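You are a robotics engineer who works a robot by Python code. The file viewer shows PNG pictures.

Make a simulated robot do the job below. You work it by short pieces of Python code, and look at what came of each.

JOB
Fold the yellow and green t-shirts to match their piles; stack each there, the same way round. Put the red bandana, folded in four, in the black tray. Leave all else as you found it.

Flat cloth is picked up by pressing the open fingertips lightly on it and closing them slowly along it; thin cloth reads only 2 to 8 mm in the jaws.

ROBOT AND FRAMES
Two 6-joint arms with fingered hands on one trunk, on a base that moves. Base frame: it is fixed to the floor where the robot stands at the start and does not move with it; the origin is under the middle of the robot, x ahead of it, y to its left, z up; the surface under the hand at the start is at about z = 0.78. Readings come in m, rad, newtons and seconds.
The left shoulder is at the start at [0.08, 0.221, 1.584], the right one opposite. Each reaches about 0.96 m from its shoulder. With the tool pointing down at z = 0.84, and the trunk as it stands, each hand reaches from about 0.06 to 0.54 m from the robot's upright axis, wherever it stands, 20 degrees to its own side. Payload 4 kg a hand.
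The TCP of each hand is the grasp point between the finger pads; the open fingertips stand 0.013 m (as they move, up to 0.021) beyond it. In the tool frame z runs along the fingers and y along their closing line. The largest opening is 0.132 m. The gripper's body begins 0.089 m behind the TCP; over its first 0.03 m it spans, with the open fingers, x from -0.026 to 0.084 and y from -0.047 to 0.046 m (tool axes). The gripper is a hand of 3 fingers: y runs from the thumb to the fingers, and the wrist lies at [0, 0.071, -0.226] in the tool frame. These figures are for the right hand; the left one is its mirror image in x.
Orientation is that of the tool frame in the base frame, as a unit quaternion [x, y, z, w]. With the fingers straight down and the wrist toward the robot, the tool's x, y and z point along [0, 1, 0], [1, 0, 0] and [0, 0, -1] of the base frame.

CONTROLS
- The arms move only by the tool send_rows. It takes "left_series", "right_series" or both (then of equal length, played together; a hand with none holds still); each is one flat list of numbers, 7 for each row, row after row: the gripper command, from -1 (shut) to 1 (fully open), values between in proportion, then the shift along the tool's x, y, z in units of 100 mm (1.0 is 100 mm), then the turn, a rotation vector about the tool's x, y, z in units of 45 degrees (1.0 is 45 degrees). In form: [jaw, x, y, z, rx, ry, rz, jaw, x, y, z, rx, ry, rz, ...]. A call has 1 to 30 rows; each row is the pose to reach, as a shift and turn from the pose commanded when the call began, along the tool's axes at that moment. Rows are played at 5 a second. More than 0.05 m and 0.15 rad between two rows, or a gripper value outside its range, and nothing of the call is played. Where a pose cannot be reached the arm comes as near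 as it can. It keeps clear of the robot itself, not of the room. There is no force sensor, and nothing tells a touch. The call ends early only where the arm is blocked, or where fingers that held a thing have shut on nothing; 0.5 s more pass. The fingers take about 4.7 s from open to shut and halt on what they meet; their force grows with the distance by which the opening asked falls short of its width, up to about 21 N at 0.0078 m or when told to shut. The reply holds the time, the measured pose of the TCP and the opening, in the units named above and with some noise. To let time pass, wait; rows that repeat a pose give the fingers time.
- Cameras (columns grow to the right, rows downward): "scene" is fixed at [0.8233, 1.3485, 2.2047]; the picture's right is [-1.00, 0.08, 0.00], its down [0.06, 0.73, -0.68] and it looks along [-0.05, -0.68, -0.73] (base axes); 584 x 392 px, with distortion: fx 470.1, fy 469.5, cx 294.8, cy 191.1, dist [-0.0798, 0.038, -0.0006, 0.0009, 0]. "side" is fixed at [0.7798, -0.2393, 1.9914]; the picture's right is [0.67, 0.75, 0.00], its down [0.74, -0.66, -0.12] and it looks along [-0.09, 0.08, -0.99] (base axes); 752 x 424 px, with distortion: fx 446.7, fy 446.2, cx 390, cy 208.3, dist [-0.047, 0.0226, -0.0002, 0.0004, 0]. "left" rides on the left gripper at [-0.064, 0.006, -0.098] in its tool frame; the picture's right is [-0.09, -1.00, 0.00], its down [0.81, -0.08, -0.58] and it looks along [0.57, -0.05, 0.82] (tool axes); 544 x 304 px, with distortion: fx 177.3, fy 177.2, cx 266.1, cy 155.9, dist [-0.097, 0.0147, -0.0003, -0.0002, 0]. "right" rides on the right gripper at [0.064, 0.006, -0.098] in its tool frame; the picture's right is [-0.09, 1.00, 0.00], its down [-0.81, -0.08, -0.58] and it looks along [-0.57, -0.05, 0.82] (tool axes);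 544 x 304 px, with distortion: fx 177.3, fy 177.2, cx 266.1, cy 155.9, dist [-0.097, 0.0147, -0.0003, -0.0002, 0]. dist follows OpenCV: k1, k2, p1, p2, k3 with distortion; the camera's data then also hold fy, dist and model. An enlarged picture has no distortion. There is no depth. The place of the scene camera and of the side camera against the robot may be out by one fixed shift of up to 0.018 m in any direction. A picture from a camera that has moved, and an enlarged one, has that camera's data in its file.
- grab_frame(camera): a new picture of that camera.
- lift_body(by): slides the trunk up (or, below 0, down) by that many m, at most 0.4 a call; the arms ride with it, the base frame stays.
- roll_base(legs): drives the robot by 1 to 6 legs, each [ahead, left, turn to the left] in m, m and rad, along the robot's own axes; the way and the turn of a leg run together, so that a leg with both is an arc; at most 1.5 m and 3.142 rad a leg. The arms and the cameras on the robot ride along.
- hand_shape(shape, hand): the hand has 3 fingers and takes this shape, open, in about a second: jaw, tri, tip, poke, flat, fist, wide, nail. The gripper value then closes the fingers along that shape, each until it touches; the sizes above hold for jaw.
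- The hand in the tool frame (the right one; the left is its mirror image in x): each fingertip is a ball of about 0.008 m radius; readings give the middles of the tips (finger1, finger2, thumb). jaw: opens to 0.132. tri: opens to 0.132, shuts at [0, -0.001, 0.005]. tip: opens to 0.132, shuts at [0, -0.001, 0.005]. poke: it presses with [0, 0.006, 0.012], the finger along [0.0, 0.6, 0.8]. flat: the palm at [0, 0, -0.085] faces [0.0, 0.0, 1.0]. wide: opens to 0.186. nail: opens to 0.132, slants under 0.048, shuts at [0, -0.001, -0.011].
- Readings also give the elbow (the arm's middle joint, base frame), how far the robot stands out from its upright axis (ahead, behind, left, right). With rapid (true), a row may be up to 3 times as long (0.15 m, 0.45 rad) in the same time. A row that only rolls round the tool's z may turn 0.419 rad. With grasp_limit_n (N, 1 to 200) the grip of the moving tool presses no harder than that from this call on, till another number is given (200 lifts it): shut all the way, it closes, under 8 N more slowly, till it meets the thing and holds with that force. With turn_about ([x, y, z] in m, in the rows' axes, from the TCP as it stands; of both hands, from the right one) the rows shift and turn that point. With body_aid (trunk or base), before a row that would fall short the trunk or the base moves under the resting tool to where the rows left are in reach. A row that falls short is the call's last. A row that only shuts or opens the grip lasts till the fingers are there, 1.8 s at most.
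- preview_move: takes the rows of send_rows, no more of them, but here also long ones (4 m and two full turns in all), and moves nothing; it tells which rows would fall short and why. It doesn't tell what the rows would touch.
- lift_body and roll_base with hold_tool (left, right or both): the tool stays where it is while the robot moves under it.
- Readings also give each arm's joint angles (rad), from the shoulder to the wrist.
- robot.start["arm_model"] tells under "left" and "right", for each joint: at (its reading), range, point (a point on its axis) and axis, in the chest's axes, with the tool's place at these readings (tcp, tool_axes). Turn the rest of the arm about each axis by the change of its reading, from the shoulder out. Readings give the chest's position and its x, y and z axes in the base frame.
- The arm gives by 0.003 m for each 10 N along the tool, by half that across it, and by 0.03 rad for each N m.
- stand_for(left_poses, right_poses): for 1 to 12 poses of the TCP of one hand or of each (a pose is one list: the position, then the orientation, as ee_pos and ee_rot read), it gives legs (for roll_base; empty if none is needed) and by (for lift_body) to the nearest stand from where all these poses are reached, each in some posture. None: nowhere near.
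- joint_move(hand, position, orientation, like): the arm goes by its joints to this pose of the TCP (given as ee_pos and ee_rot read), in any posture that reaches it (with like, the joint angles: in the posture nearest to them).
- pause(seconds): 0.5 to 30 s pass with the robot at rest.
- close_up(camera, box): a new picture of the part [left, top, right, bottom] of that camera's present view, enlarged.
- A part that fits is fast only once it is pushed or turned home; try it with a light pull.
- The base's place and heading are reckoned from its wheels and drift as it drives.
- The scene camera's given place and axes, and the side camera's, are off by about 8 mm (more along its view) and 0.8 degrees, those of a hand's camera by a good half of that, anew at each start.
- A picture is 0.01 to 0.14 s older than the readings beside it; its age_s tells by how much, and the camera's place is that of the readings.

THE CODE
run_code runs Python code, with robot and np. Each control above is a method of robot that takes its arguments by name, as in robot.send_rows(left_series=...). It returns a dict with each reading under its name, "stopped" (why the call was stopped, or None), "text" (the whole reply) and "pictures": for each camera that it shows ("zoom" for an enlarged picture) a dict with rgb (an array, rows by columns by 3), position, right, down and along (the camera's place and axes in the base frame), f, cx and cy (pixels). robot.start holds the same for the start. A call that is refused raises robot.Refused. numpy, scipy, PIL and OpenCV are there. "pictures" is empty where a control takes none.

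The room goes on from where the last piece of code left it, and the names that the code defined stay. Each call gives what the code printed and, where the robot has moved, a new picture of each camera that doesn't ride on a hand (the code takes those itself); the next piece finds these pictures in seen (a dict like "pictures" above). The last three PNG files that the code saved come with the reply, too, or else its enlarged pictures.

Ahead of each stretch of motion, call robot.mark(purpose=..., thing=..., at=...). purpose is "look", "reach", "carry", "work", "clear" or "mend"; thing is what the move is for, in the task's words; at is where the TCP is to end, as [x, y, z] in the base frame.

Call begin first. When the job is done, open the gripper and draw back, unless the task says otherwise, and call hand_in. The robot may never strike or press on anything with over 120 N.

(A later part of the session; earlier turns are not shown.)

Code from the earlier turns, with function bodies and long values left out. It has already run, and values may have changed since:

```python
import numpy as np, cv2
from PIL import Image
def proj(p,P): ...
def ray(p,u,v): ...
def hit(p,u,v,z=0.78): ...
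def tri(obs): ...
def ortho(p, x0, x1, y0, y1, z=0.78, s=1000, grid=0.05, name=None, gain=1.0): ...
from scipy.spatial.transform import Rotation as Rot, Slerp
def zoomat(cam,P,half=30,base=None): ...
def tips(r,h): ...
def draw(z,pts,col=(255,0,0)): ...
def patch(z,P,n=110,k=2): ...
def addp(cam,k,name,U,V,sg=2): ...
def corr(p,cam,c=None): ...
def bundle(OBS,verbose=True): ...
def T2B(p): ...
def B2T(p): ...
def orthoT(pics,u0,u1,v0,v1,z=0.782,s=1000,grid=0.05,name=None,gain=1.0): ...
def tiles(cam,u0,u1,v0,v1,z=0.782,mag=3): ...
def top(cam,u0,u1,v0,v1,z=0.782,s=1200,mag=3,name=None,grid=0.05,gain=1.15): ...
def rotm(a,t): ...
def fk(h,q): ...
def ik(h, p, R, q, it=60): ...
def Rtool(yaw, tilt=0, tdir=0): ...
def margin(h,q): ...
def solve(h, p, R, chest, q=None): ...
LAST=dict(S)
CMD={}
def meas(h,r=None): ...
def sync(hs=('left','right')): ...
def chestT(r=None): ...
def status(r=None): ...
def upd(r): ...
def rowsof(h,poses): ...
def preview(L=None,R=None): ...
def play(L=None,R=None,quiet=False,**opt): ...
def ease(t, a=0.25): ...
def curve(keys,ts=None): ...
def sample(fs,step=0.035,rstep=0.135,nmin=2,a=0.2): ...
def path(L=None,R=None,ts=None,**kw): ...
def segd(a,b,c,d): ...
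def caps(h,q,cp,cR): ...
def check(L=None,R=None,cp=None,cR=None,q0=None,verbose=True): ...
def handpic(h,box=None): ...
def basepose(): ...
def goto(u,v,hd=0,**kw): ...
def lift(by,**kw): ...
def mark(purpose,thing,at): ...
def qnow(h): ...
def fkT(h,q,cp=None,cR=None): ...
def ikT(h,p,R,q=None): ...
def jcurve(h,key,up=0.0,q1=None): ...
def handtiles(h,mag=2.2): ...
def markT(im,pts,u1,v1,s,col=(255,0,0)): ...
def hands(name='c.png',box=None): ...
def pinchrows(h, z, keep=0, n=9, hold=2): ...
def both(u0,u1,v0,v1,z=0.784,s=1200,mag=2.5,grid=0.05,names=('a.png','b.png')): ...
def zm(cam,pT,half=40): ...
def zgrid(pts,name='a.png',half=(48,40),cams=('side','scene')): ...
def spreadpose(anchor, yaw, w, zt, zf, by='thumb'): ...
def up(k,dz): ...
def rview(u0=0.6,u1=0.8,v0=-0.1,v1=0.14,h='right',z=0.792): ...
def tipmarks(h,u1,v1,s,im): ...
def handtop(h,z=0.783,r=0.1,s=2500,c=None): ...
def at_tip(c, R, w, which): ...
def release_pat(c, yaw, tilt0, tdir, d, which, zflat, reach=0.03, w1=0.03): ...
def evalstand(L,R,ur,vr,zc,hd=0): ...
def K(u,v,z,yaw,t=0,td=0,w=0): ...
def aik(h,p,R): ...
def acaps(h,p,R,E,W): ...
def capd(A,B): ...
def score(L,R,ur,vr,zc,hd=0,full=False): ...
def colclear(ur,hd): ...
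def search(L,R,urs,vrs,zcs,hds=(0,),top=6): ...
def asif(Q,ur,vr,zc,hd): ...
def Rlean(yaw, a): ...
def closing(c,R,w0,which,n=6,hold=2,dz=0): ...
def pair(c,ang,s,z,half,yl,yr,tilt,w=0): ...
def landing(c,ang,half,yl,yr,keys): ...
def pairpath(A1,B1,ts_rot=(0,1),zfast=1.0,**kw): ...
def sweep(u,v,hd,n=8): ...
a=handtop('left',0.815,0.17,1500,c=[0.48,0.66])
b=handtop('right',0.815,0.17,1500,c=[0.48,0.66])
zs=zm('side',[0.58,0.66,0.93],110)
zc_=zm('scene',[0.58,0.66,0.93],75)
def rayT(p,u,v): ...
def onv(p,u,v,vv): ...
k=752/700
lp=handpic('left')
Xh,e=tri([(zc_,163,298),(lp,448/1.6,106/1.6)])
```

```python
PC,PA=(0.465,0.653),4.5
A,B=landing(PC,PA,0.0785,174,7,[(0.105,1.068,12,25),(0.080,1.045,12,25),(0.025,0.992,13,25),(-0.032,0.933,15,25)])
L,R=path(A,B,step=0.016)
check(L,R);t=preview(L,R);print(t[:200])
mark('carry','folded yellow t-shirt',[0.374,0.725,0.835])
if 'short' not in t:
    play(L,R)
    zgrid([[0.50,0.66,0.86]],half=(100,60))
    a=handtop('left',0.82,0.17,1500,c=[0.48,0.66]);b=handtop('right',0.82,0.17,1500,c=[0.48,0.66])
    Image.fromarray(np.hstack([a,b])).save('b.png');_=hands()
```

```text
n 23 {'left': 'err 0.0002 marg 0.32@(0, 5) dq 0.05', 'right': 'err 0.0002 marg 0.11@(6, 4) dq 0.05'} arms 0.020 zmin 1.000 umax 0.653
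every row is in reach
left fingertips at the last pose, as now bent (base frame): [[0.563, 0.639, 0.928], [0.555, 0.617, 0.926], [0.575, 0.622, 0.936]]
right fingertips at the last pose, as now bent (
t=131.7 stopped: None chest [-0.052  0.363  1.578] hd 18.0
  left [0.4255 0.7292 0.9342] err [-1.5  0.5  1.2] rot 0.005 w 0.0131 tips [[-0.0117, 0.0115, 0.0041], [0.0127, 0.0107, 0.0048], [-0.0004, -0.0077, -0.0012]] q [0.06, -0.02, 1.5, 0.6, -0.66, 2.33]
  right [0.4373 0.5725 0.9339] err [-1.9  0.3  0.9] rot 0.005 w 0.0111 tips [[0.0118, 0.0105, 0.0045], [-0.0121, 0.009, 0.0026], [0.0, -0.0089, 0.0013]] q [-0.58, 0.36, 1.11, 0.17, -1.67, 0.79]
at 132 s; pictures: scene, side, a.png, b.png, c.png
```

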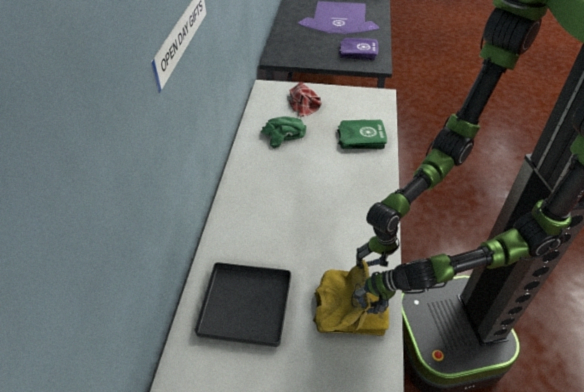

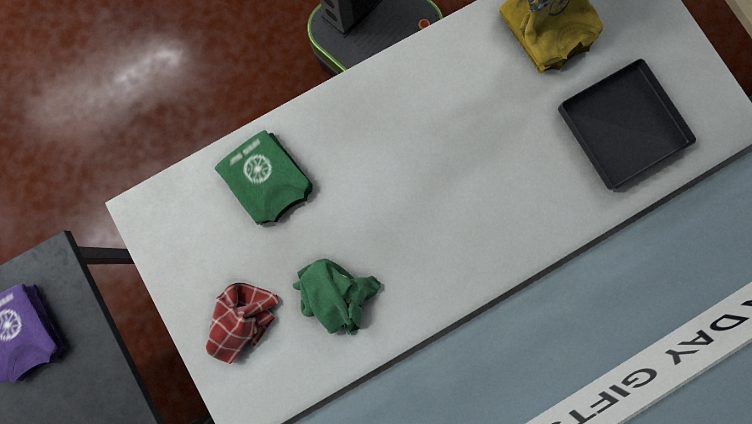

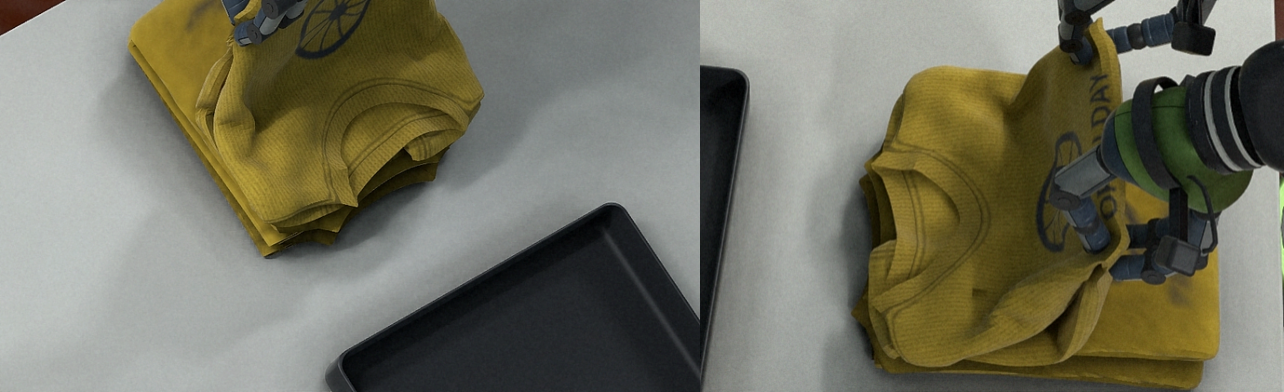

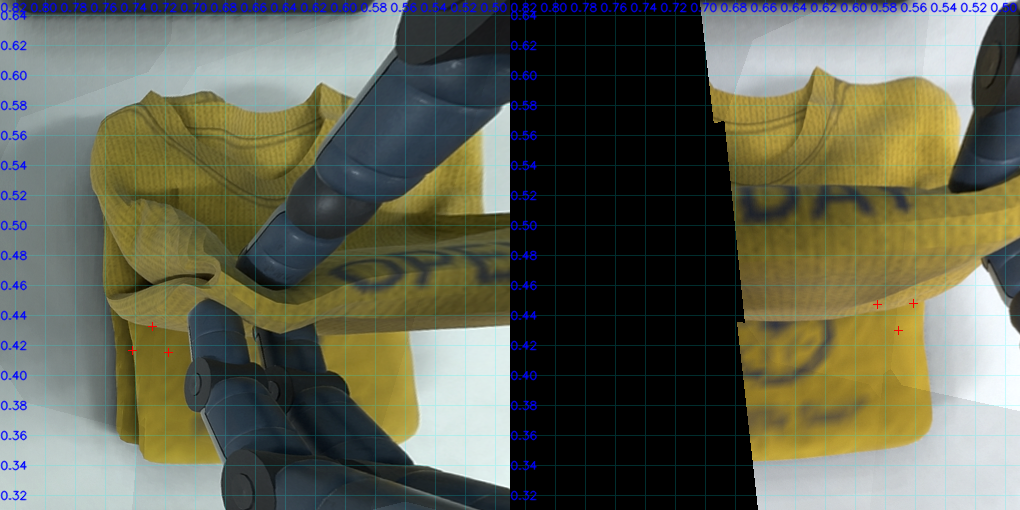

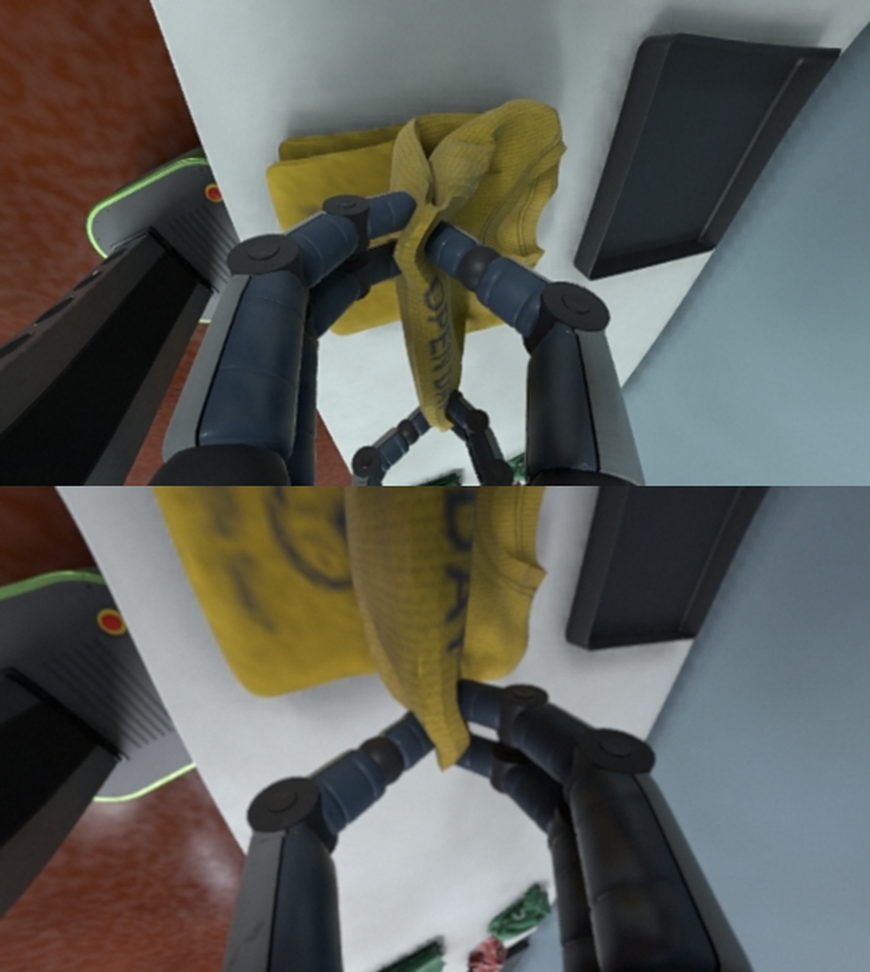

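```python
A,B=landing(PC,PA,0.0785,174,7,[(-0.076,0.878,20,27),(-0.094,0.850,24,28),(-0.092,0.836,26,28)])
L,R=path(A,B,step=0.014)
check(L,R);t=preview(L,R);print(t[:200])
def pileview(c,z=0.825):
    a=handtop('left',z,0.17,1500,c=c);b=handtop('right',z,0.17,1500,c=c)
    Image.fromarray(np.hstack([a,b])).save('b.png')
if 'short' not in t:
    play(L,R)
    zgrid([[0.47,0.66,0.83]],half=(80,55));pileview([0.46,0.66]);_=hands()
```

```text
n 12 {'left': 'err 0.0002 marg 0.68@(0, 5) dq 0.16', 'right': 'err 0.0002 marg 0.35@(0, 4) dq 0.06'} arms 0.018 zmin 0.900 umax 0.468
every row is in reach
left fingertips at the last pose, as now bent (base frame): [[0.505, 0.647, 0.829], [0.498, 0.624, 0.827], [0.516, 0.63, 0.84]]
right fingertips at the last pose, as now bent (ba
t=134.7 stopped: None chest [-0.055  0.362  1.578] hd 18.0
  left [0.3657 0.7246 0.8395] err [-1.4  0.5  3.5] rot 0.009 w 0.0129 tips [[-0.0117, 0.0115, 0.0041], [0.0119, 0.0101, 0.0024], [-0.0004, -0.0077, -0.0012]] q [0.16, -0.12, 1.21, 1.58, -0.48, 1.24]
  right [0.3773 0.5685 0.8393] err [-2.2  0.9  3.3] rot 0.008 w 0.0107 tips [[0.0118, 0.0105, 0.0045], [-0.0125, 0.009, 0.0034], [0.0, -0.0089, 0.0013]] q [-0.7, 0.33, 0.85, 0.16, -1.33, 0.85]
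at 138 s; pictures: scene, side, a.png, b.png, c.png
```

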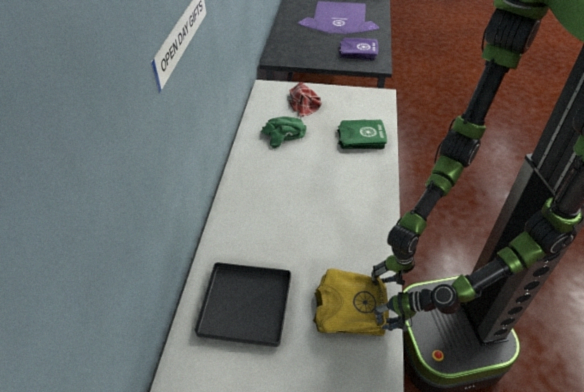

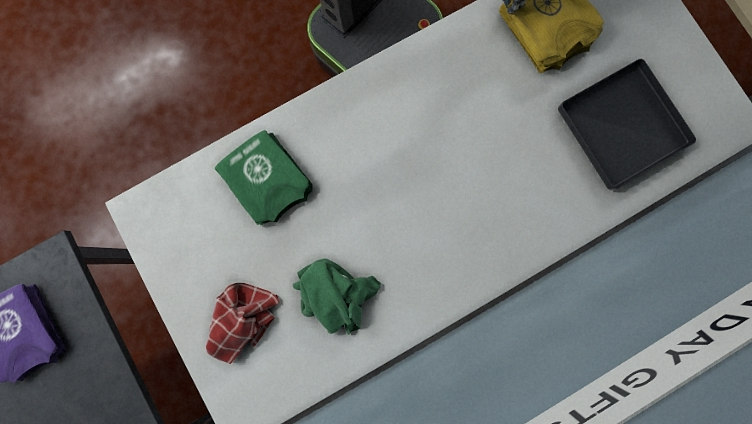

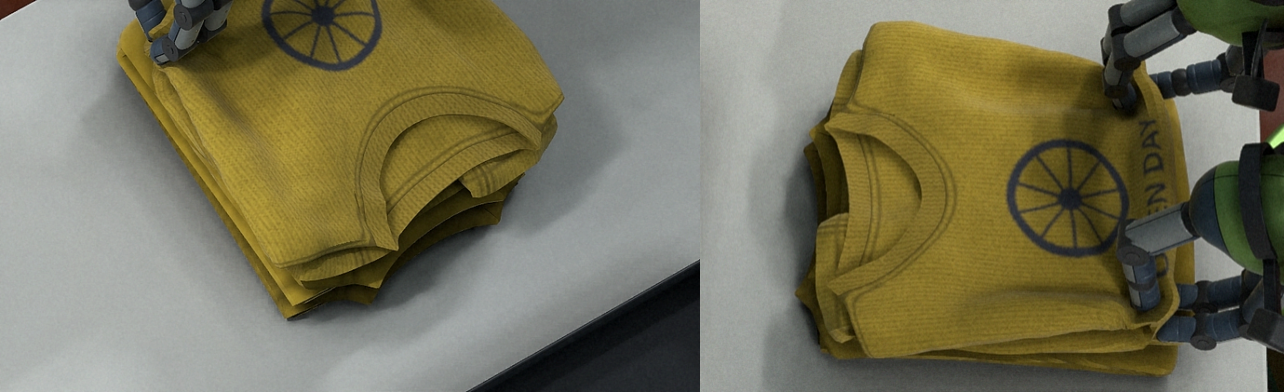

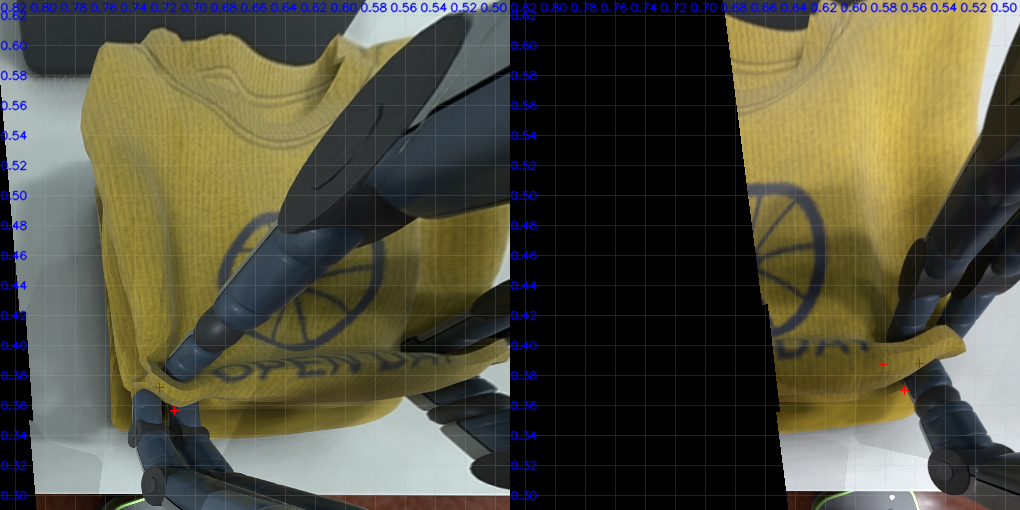

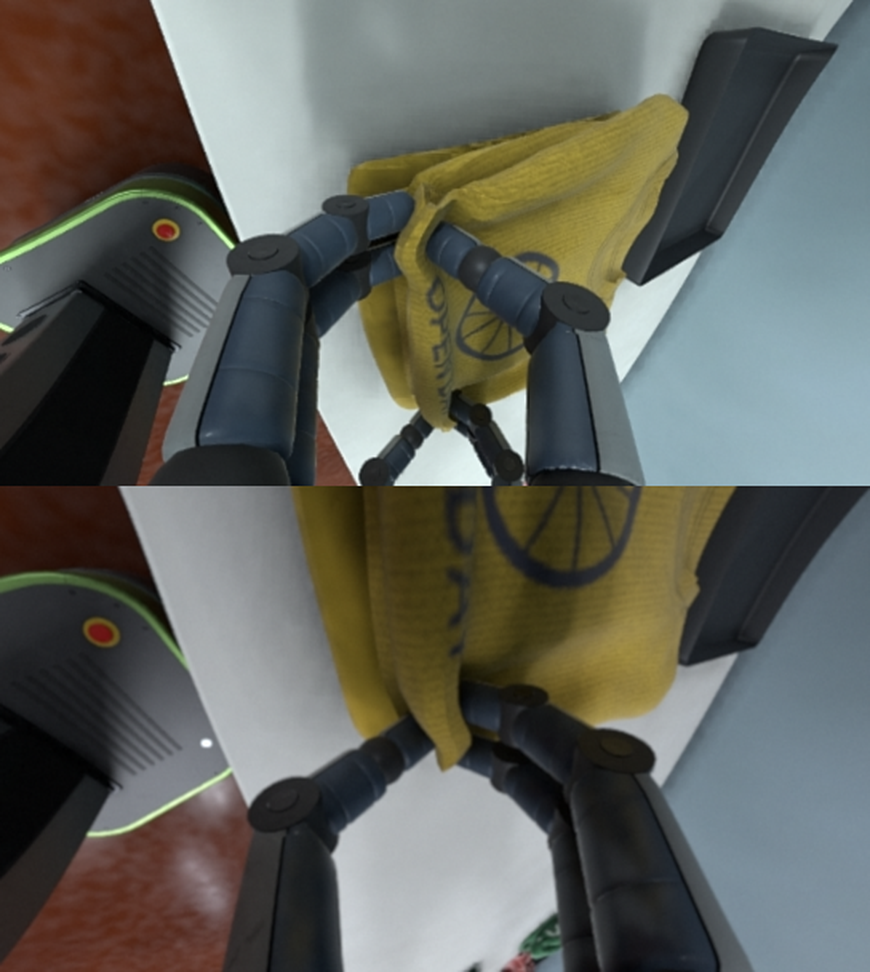

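```python
tl=B2T(tips(LAST,'left'));tr=B2T(tips(LAST,'right'));print(tl.round(3),tr.round(3))
aL=tl[2];aR=(tr[0]+tr[1])/2
L=[];R=[]
for i,w in enumerate(np.linspace(0.008,0.042,7)):
    L.append(at_tip(aL+[0,0,0.0005*i],Rtool(174,24-2.4*i,PA),w,'thumb'));R.append(at_tip(aR+[0,0,0.0005*i],Rtool(7,27-2.4*i,PA),w,'fingers'))
d=-np.array([np.cos(np.radians(PA)),np.sin(np.radians(PA)),0])
for s,dz in[(0.004,0.005),(0.010,0.008),(0.016,0.007),(0.020,0.002),(0.021,-0.004),(0.021,-0.004),(0.021,0.008),(0.023,0.03),(0.026,0.055)]:
    L.append(up((L[6][0]+d*s,L[6][1],L[6][2]),dz));R.append(up((R[6][0]+d*s,R[6][1],R[6][2]),dz))
check(L,R);t=preview(L,R);print(t[:200])
mark('clear','folded yellow t-shirt',L[-1][0])
if 'short' not in t:
    play(L,R)
    zgrid([[0.47,0.66,0.83]],half=(80,55));pileview([0.46,0.66],0.835);_=hands()
```

```text
[[0.358 0.738 0.832]
 [0.357 0.714 0.832]
 [0.372 0.724 0.844]] [[0.387 0.582 0.84 ]
 [0.388 0.557 0.841]
 [0.37  0.568 0.834]]
n 16 {'left': 'err 0.0002 marg 0.78@(15, 5) dq 0.14', 'right': 'err 0.0002 marg 0.29@(15, 4) dq 0.14'} arms 0.021 zmin 0.905 umax 0.433
every row is in reach
left fingertips at the last pose, as now bent (base frame): [[0.454, 0.659, 0.896], [0.447, 0.636, 0.896], [0.467, 0.642, 0.902]]
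right fingertips at the last pose, as now bent (
t=142.7 stopped: None chest [-0.053  0.363  1.578] hd 18.0
  left [0.3151 0.7253 0.9014] err [-1.6  0.2  0.7] rot 0.005 w 0.0417 tips [[-0.0126, 0.0287, 0.0049], [0.0115, 0.0289, 0.0049], [0.0003, -0.0302, 0.0035]] q [0.17, -0.22, 1.63, 0.65, -0.74, 2.2]
  right [0.3305 0.5641 0.8977] err [-2.1  0.4  0.7] rot 0.001 w 0.0415 tips [[0.0119, 0.0294, 0.0046], [-0.0118, 0.0289, 0.0045], [-0.0003, -0.0299, 0.0034]] q [-0.67, 0.28, 1.13, 0.36, -1.72, 0.87]
at 143 s; pictures: scene, side, a.png, b.png, c.png
```

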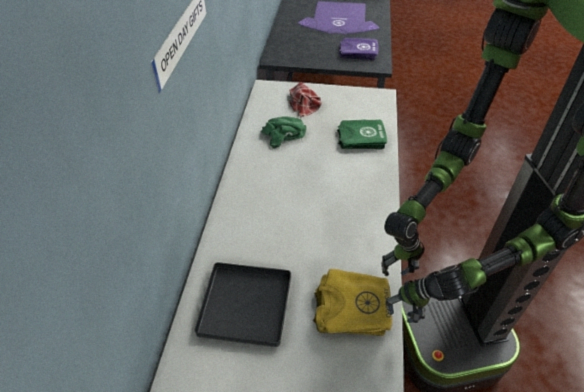

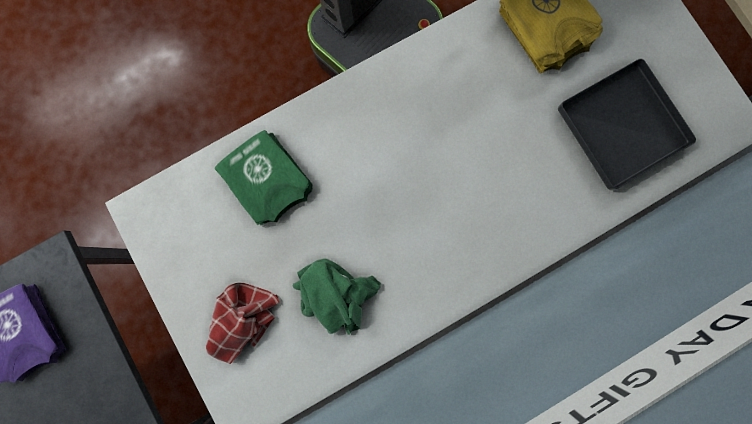

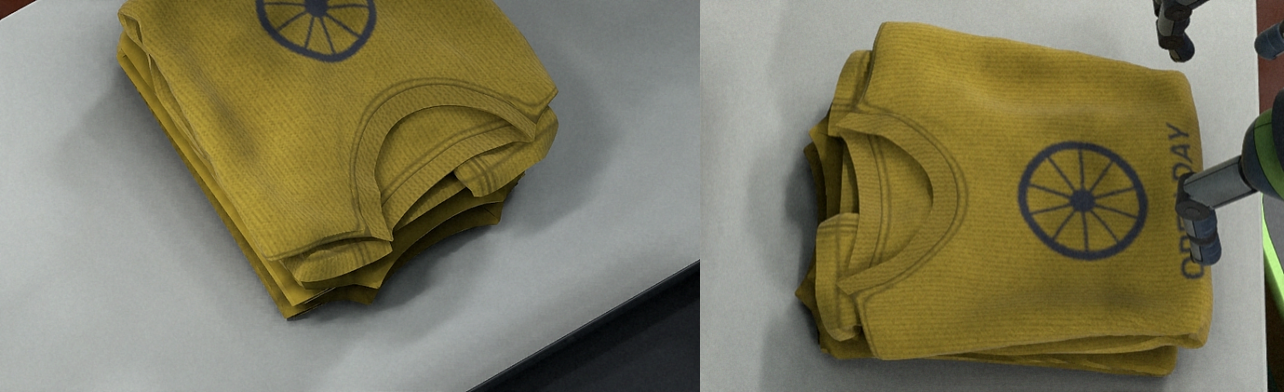

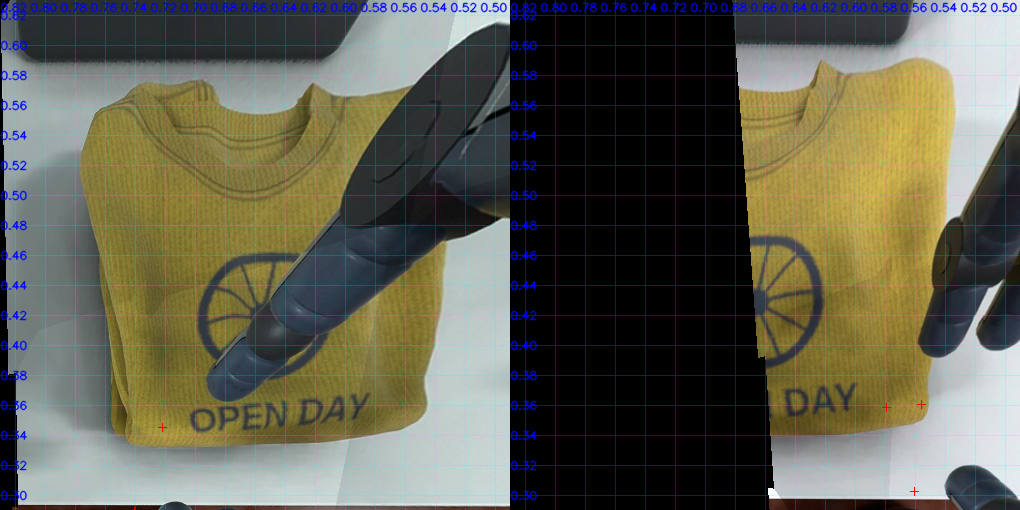

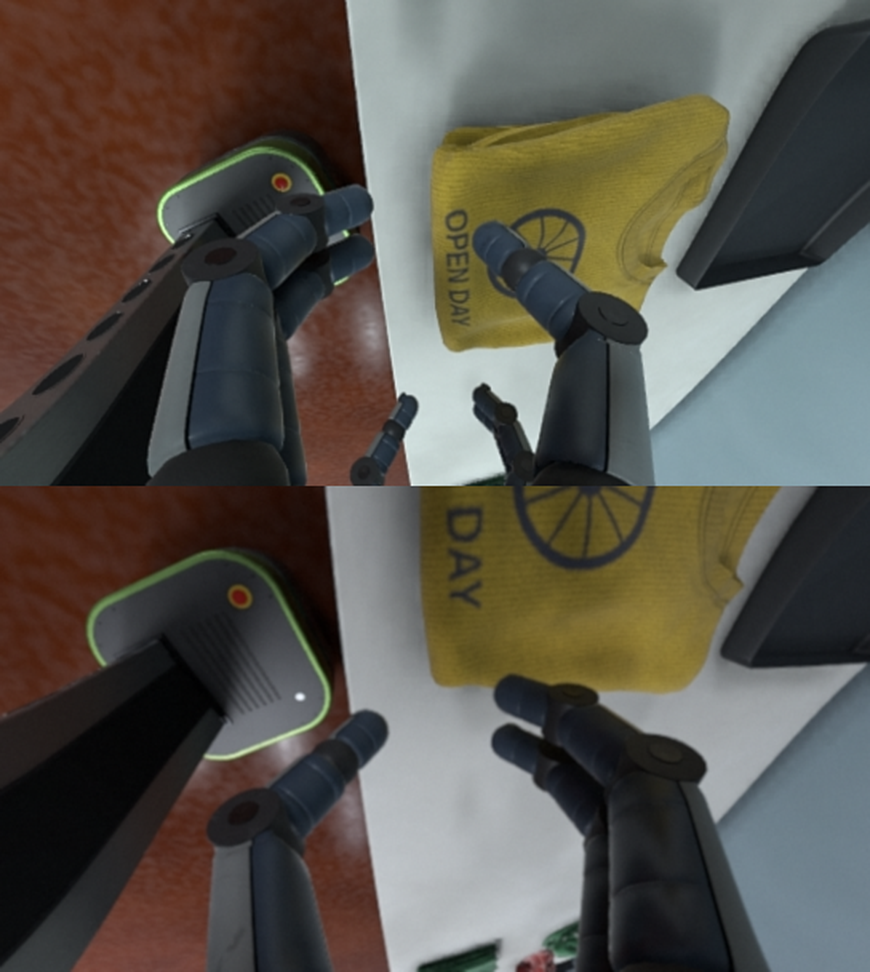

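```python
a=top('side',0.28,0.64,0.5,0.86,z=0.842,s=1600,mag=4);b=top('scene',0.28,0.64,0.5,0.86,z=0.842,s=1600,mag=4)
Image.fromarray(np.hstack([a,b])).save('a.png')
_=top('side',0.68,0.97,-0.38,-0.08,z=0.81,s=3400,mag=6,name='b.png',grid=0.02,gain=1.7)
z=zm('scene',[0.82,-0.24,0.81],30);Image.fromarray(np.clip(z['rgb']*1.7,0,255).astype(np.uint8)).resize((1168,784),Image.LANCZOS).save('c.png')
```

```text
at 143 s; pictures: a.png, b.png, c.png
```

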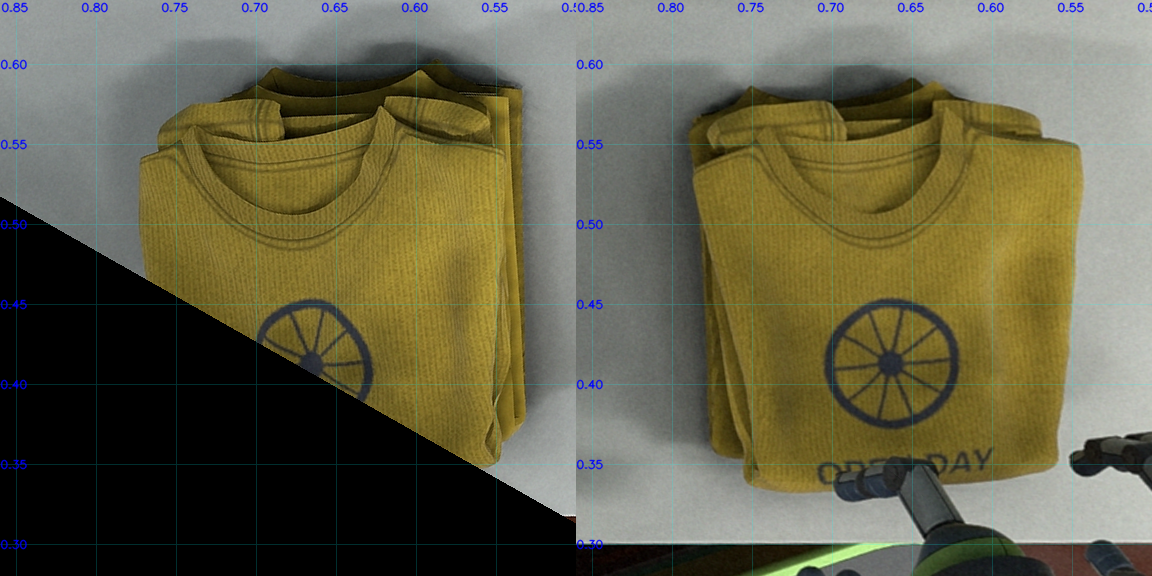

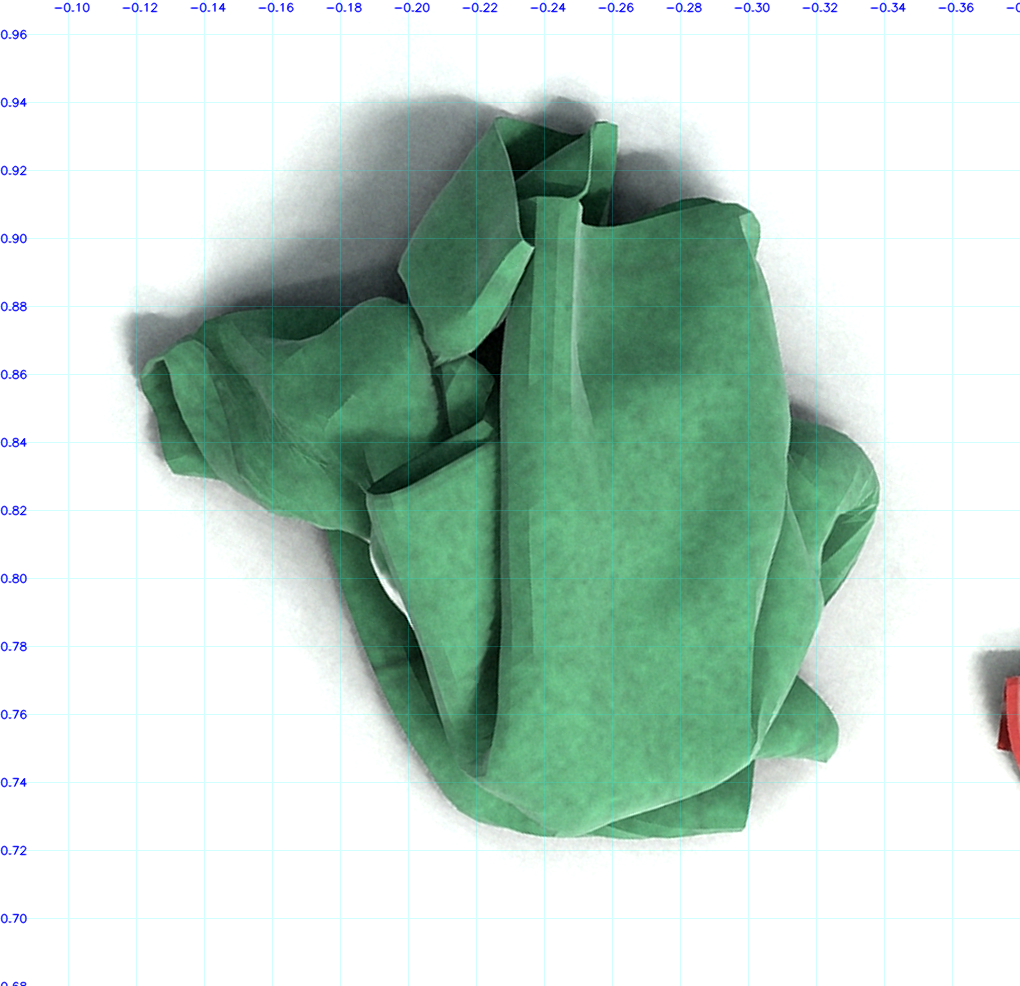

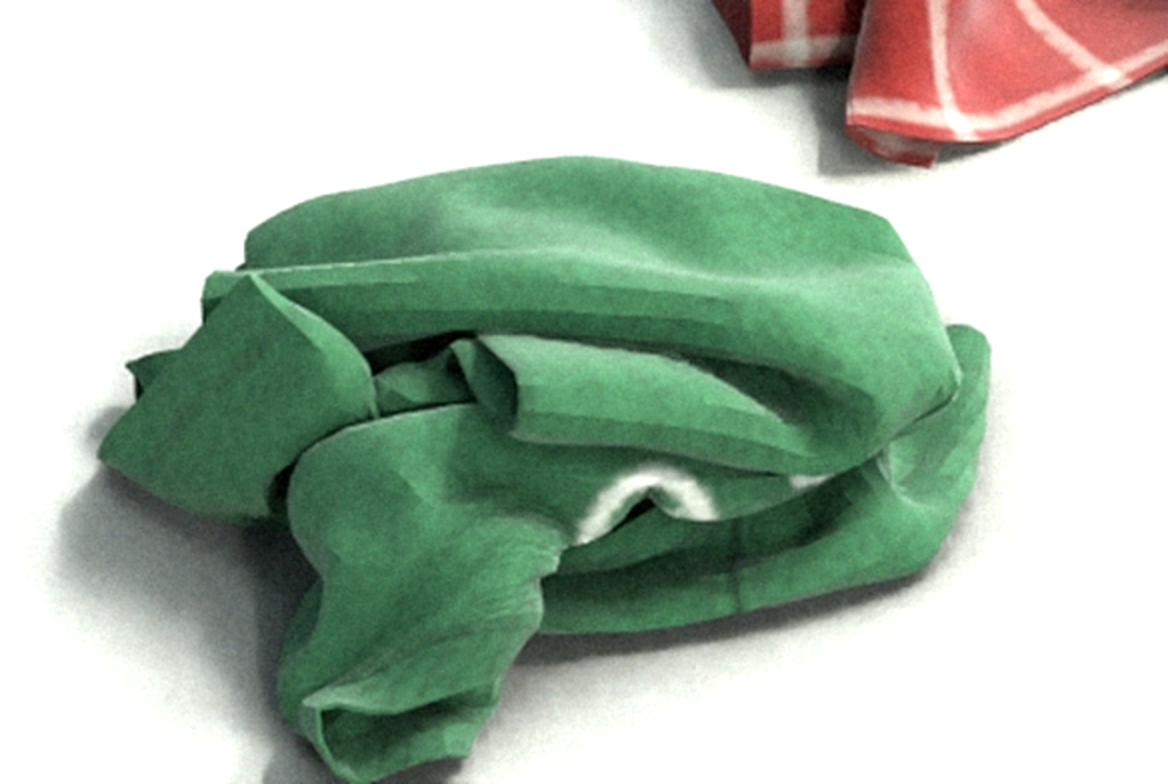

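```python
RLs,RRs=Rtool(172,8,PA),Rtool(-8,8,PA)
KL=[([0.44,0.79,0.895],RLs,0.034),([0.518,0.806,0.865],RLs,0.032),([0.522,0.802,0.842],RLs,0.032)]
KR=[([0.45,0.525,0.895],RRs,0.034),([0.528,0.514,0.865],RRs,0.032),([0.530,0.518,0.843],RRs,0.032)]
L,R=path(KL,KR,ts=[0,1.3,2.3,2.9],step=0.03)
n0=len(L)
for s in(0.25,0.5,0.75,0.92,1,1):
    L.append((np.array([0.524,0.802-0.035*s,0.842]),RLs,0.032));R.append((np.array([0.528,0.518+0.033*s,0.843]),RRs,0.032))
for s,dz in((0.7,0),(0.3,0.005),(0,0.03),(-0.1,0.07)):
    L.append((np.array([0.524,0.802-0.035*s,0.842+dz]),RLs,0.032));R.append((np.array([0.528,0.518+0.033*s,0.843+dz]),RRs,0.032))
check(L,R);t=preview(L,R);print(t[:200])
mark('work','square yellow t-shirt on its pile',[0.524,0.767,0.842])
if 'short' not in t:
    play(L,R)
    a=top('side',0.28,0.64,0.5,0.86,z=0.84,s=1600,mag=4);b=top('scene',0.28,0.64,0.5,0.86,z=0.84,s=1600,mag=4)
    Image.fromarray(np.hstack([a,b])).save('a.png');pileview([0.46,0.66],0.84);_=hands()
```

```text
n 24 {'left': 'err 0.5058 marg 0.00@(12, 2) dq 4.37', 'right': 'err 0.0630 marg 0.18@(23, 2) dq 0.28'} arms 0.030 zmin 0.924 umax 0.628
left hand would fall short: row 12, 13, 14, 15, 16, 17, 21, 22 (row 12: the arm is stretched; short by 0.005 m and 0.0 rad; another posture of the arm reaches the last pose; with body_aid the robot lo
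at 143 s; pictures: scene, side
```

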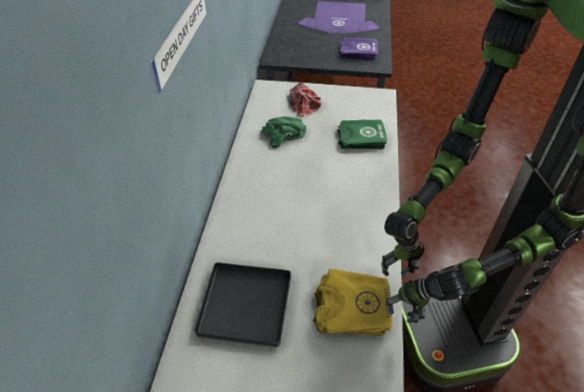

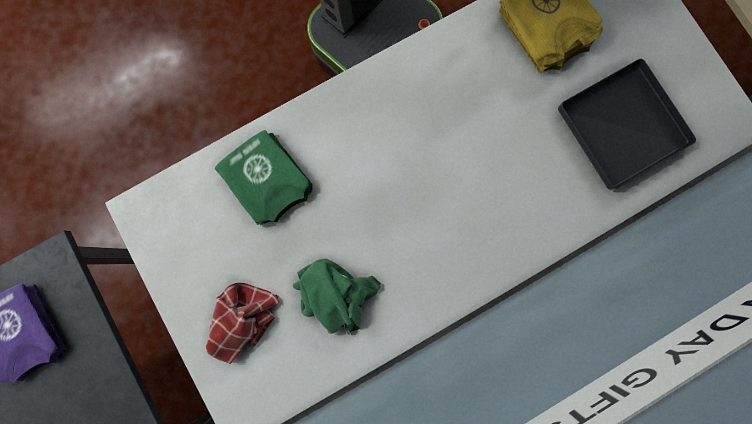

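```python
RLs,RRs=Rtool(172,10,PA),Rtool(-8,16,PA)
L,R=path([([0.520,0.806,0.955],RLs,0.032)],[([0.530,0.514,0.957],RRs,0.032)],step=0.04)
L2=[];R2=[]
for s,dz in((0.15,0.003),(0.35,0),(0.55,0),(0.75,0),(0.92,0),(1,0),(1,0),(0.7,0),(0.3,0.005),(0,0.03),(-0.1,0.07)):
    L2.append((np.array([0.523,0.806-0.039*s,0.842+dz]),RLs,0.032));R2.append((np.array([0.529,0.514+0.037*s,0.845+dz]),RRs,0.032))
check(L,R);t=preview(L,R);print(t[:200]);u0,v0,h0=basepose();m=score(L2,R2,u0,v0,1.472,np.degrees(h0));print(m)
if 'short' not in t and m[0]>0:
    mark('reach','yellow t-shirt on its pile',[0.52,0.806,0.85])
    play(L,R,quiet=True);lift(-0.106);CMD['left'][2]=CMD['right'][2]=0.032
    t=preview(L2,R2);print(t[:100])
    if 'short' not in t:
        mark('work','square yellow t-shirt on its pile',[0.524,0.767,0.842])
        play(L2,R2)
        a=top('side',0.28,0.64,0.5,0.86,z=0.84,s=1600,mag=4);b=top('scene',0.28,0.64,0.5,0.86,z=0.84,s=1600,mag=4)
        Image.fromarray(np.hstack([a,b])).save('a.png');pileview([0.46,0.66],0.84);_=hands()
```

```text
n 8 {'left': 'err 0.0000 marg 0.72@(4, 5) dq 0.11', 'right': 'err 0.0002 marg 0.26@(3, 4) dq 0.06'} arms 0.031 zmin 0.977 umax 0.590
every row is in reach
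left fingertips at the last pose, as now bent (base frame): [[0.653, 0.702, 0.947], [0.645, 0.68, 0.946], [0.703, 0.671, 0.957]]
right fingertips at the last pose, as now bent (b
(0.07980479909224103, 0.08061117031201971)
t=146.8 stopped: None chest [-0.051  0.363  1.472] hd 18.0
  left [0.5185 0.8059 0.8507] err [0. 0. 0.] rot 0.000 w 0.034 tips [[-0.0117, 0.0245, 0.0052], [0.012, 0.0247, 0.0049], [0.0, -0.0256, 0.0042]] q [0.13, 0.35, 1.12, 0.6, -0.77, 2.26]
  right [0.5282 0.5145 0.8527] err [0. 0. 0.] rot 0.000 w 0.0337 tips [[0.0119, 0.024, 0.004], [-0.012, 0.0245, 0.005], [0.0, -0.0253, 0.0042]] q [-0.32, 0.48, 1.0, 0.33, -1.75, 0.76]
every row is in reach
left fingertips at the last pose, as now bent (base frame): [[0.663, 0.703, 0.
t=149.6 stopped: None chest [-0.051  0.363  1.472] hd 18.0
  left [0.5228 0.8106 0.9117] err [-0.2  0.7 -0.3] rot 0.010 w 0.034 tips [[-0.0117, 0.0245, 0.0052], [0.012, 0.0247, 0.0049], [0.0, -0.0256, 0.0042]] q [0.14, 0.35, 1.3, 0.53, -0.94, 2.37]
  right [0.5297 0.5096 0.9147] err [ 0.7 -0.7 -0.3] rot 0.006 w 0.0337 tips [[0.0119, 0.024, 0.004], [-0.012, 0.0245, 0.005], [0.0, -0.0253, 0.0042]] q [-0.31, 0.46, 1.22, 0.36, -1.93, 0.83]
at 150 s; pictures: scene, side, a.png, b.png, c.png
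```

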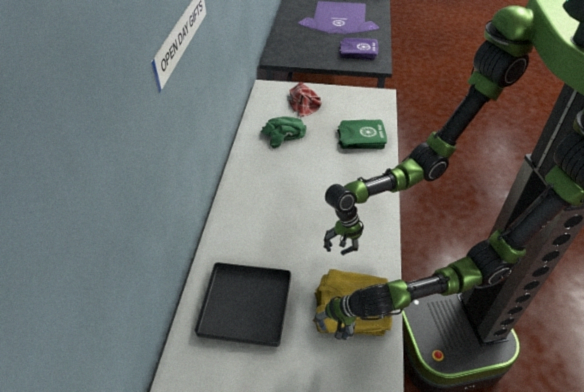

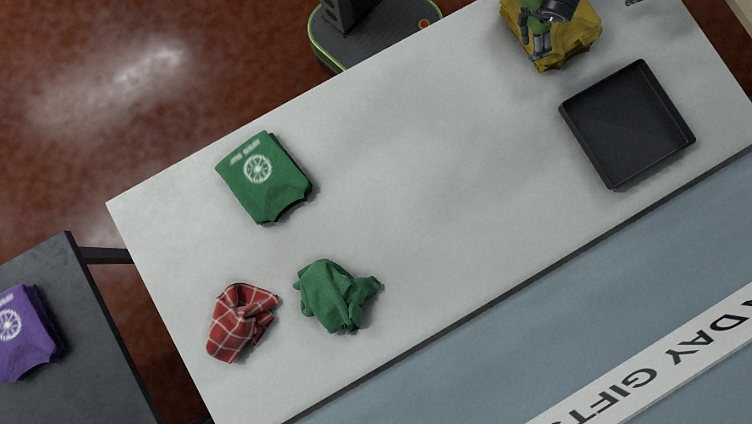

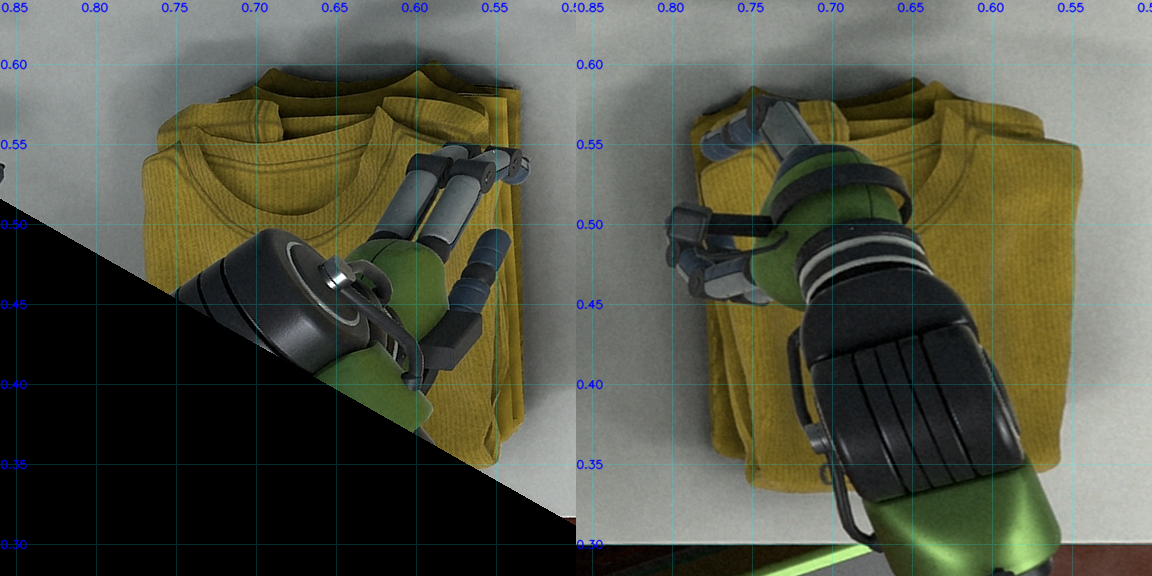

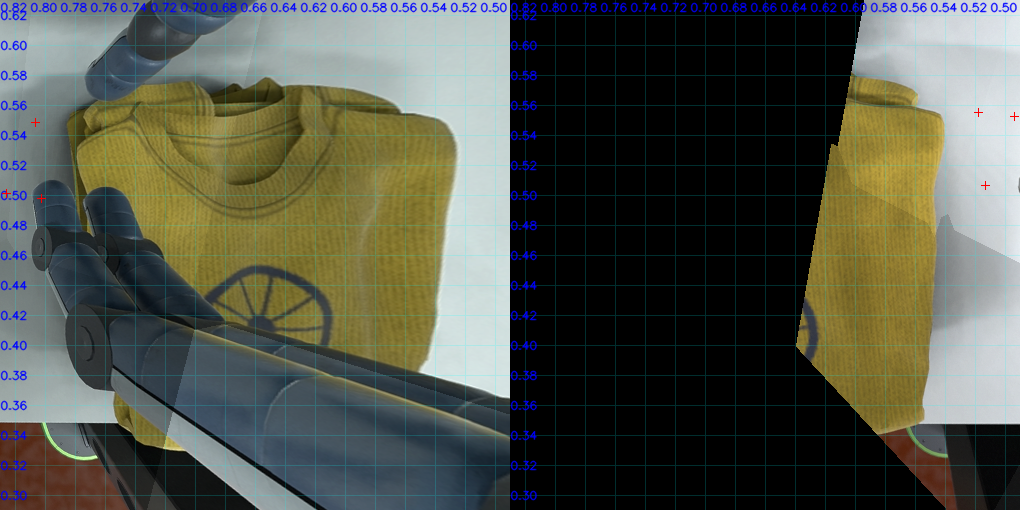

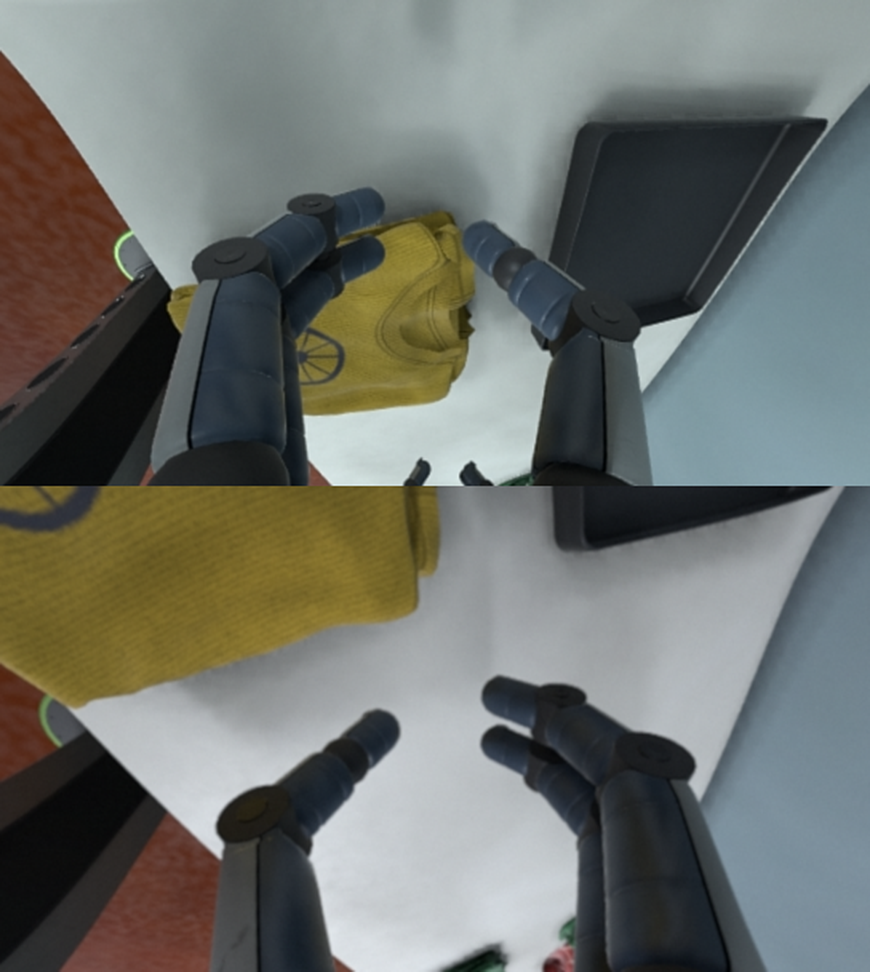

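```python
sweep(0.22,-0.12,0,n=5)
mark('reach','green t-shirt',[0.85,-0.13,0.9])
goto(0.22,-0.12,0);CMD['left'][2]=CMD['right'][2]=0.032
def hands2(name='c.png',gain=(1.3,1.6),box=None):
    a=handpic('left',box);b=handpic('right',box)
    im=np.vstack([np.clip(a['rgb']*gain[0],0,255),np.clip(b['rgb']*gain[1],0,255)]).astype(np.uint8)
    Image.fromarray(im).resize((1088,1216),Image.LANCZOS).save(name);return a,b
_=hands2()
```

```text
[-0.055  0.362] col 0.371 {'left': ([0.519, 0.812], 0.519), 'right': ([0.526, 0.51], 0.531)}
[0.012 0.273] col 0.313 {'left': ([0.613, 0.686], 0.613), 'right': ([0.601, 0.384], 0.605)}
[0.073 0.18 ] col 0.261 {'left': ([0.699, 0.554], 0.699), 'right': ([0.668, 0.254], 0.671)}
[0.129 0.083] col 0.215 {'left': ([0.777, 0.417], 0.777), 'right': ([0.727, 0.12], 0.728)}
[ 0.177 -0.017] col 0.174 {'left': ([0.845, 0.276], 0.848), 'right': ([0.777, -0.018], 0.779)}
[ 0.22 -0.12] col 0.140 {'left': ([0.905, 0.13], 0.912), 'right': ([0.818, -0.159], 0.825)}
base [ 0.229  -0.1288  0.0104]
t=153.6 stopped: None chest [ 0.23  -0.13   1.472] hd 0.6
  left [0.9115 0.1247 0.9116] err [0. 0. 0.] rot 0.000 w 0.034 tips [[-0.0117, 0.0245, 0.0052], [0.012, 0.0247, 0.0049], [0.0, -0.0256, 0.0042]] q [0.14, 0.35, 1.3, 0.53, -0.94, 2.37]
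  right [ 0.8274 -0.164   0.9145] err [0. 0. 0.] rot 0.000 w 0.0337 tips [[0.0119, 0.024, 0.004], [-0.012, 0.0245, 0.005], [0.0, -0.0253, 0.0042]] q [-0.31, 0.46, 1.22, 0.35, -1.93, 0.83]
at 154 s; pictures: scene, side, c.png
```

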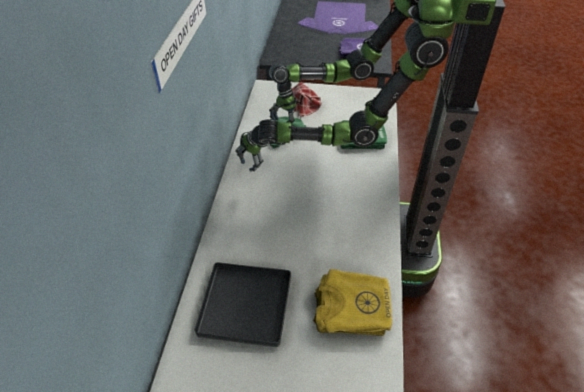

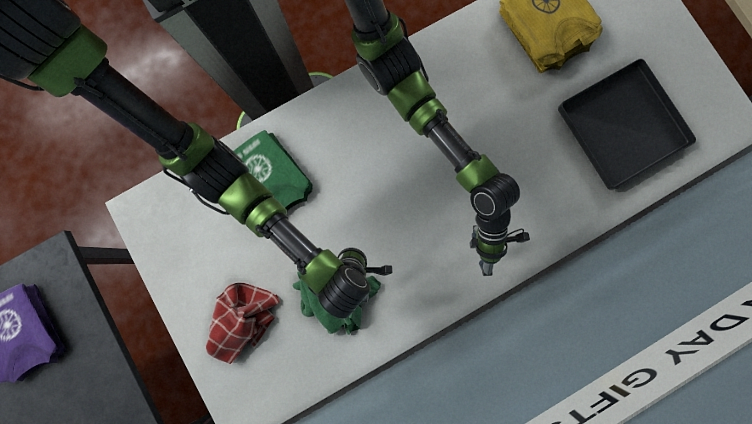

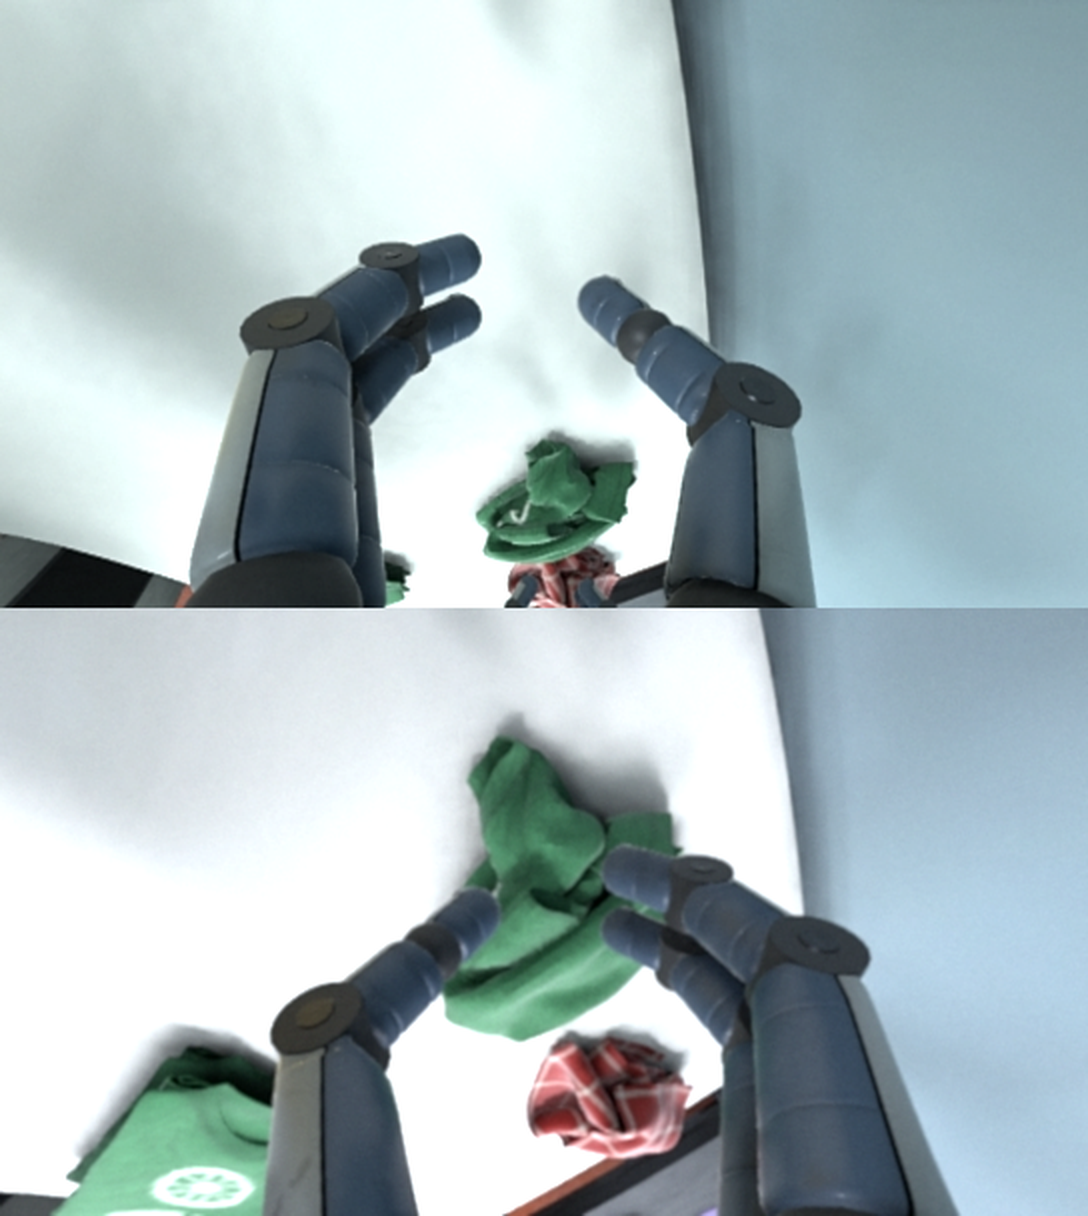

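```python
def show(p,name,gain=1.5,size=(1088,608)): Image.fromarray(np.clip(p['rgb']*gain,0,255).astype(np.uint8)).resize(size,Image.LANCZOS).save(name)
zl=handpic('left',[230,205,330,290]);show(zl,'a.png',1.5)
zr=handpic('right',[210,55,350,160]);show(zr,'b.png',1.7)
zr2=handpic('right',[210,130,350,225]);show(zr2,'c.png',1.7)
```

```text
at 154 s; pictures: a.png, b.png, c.png
```

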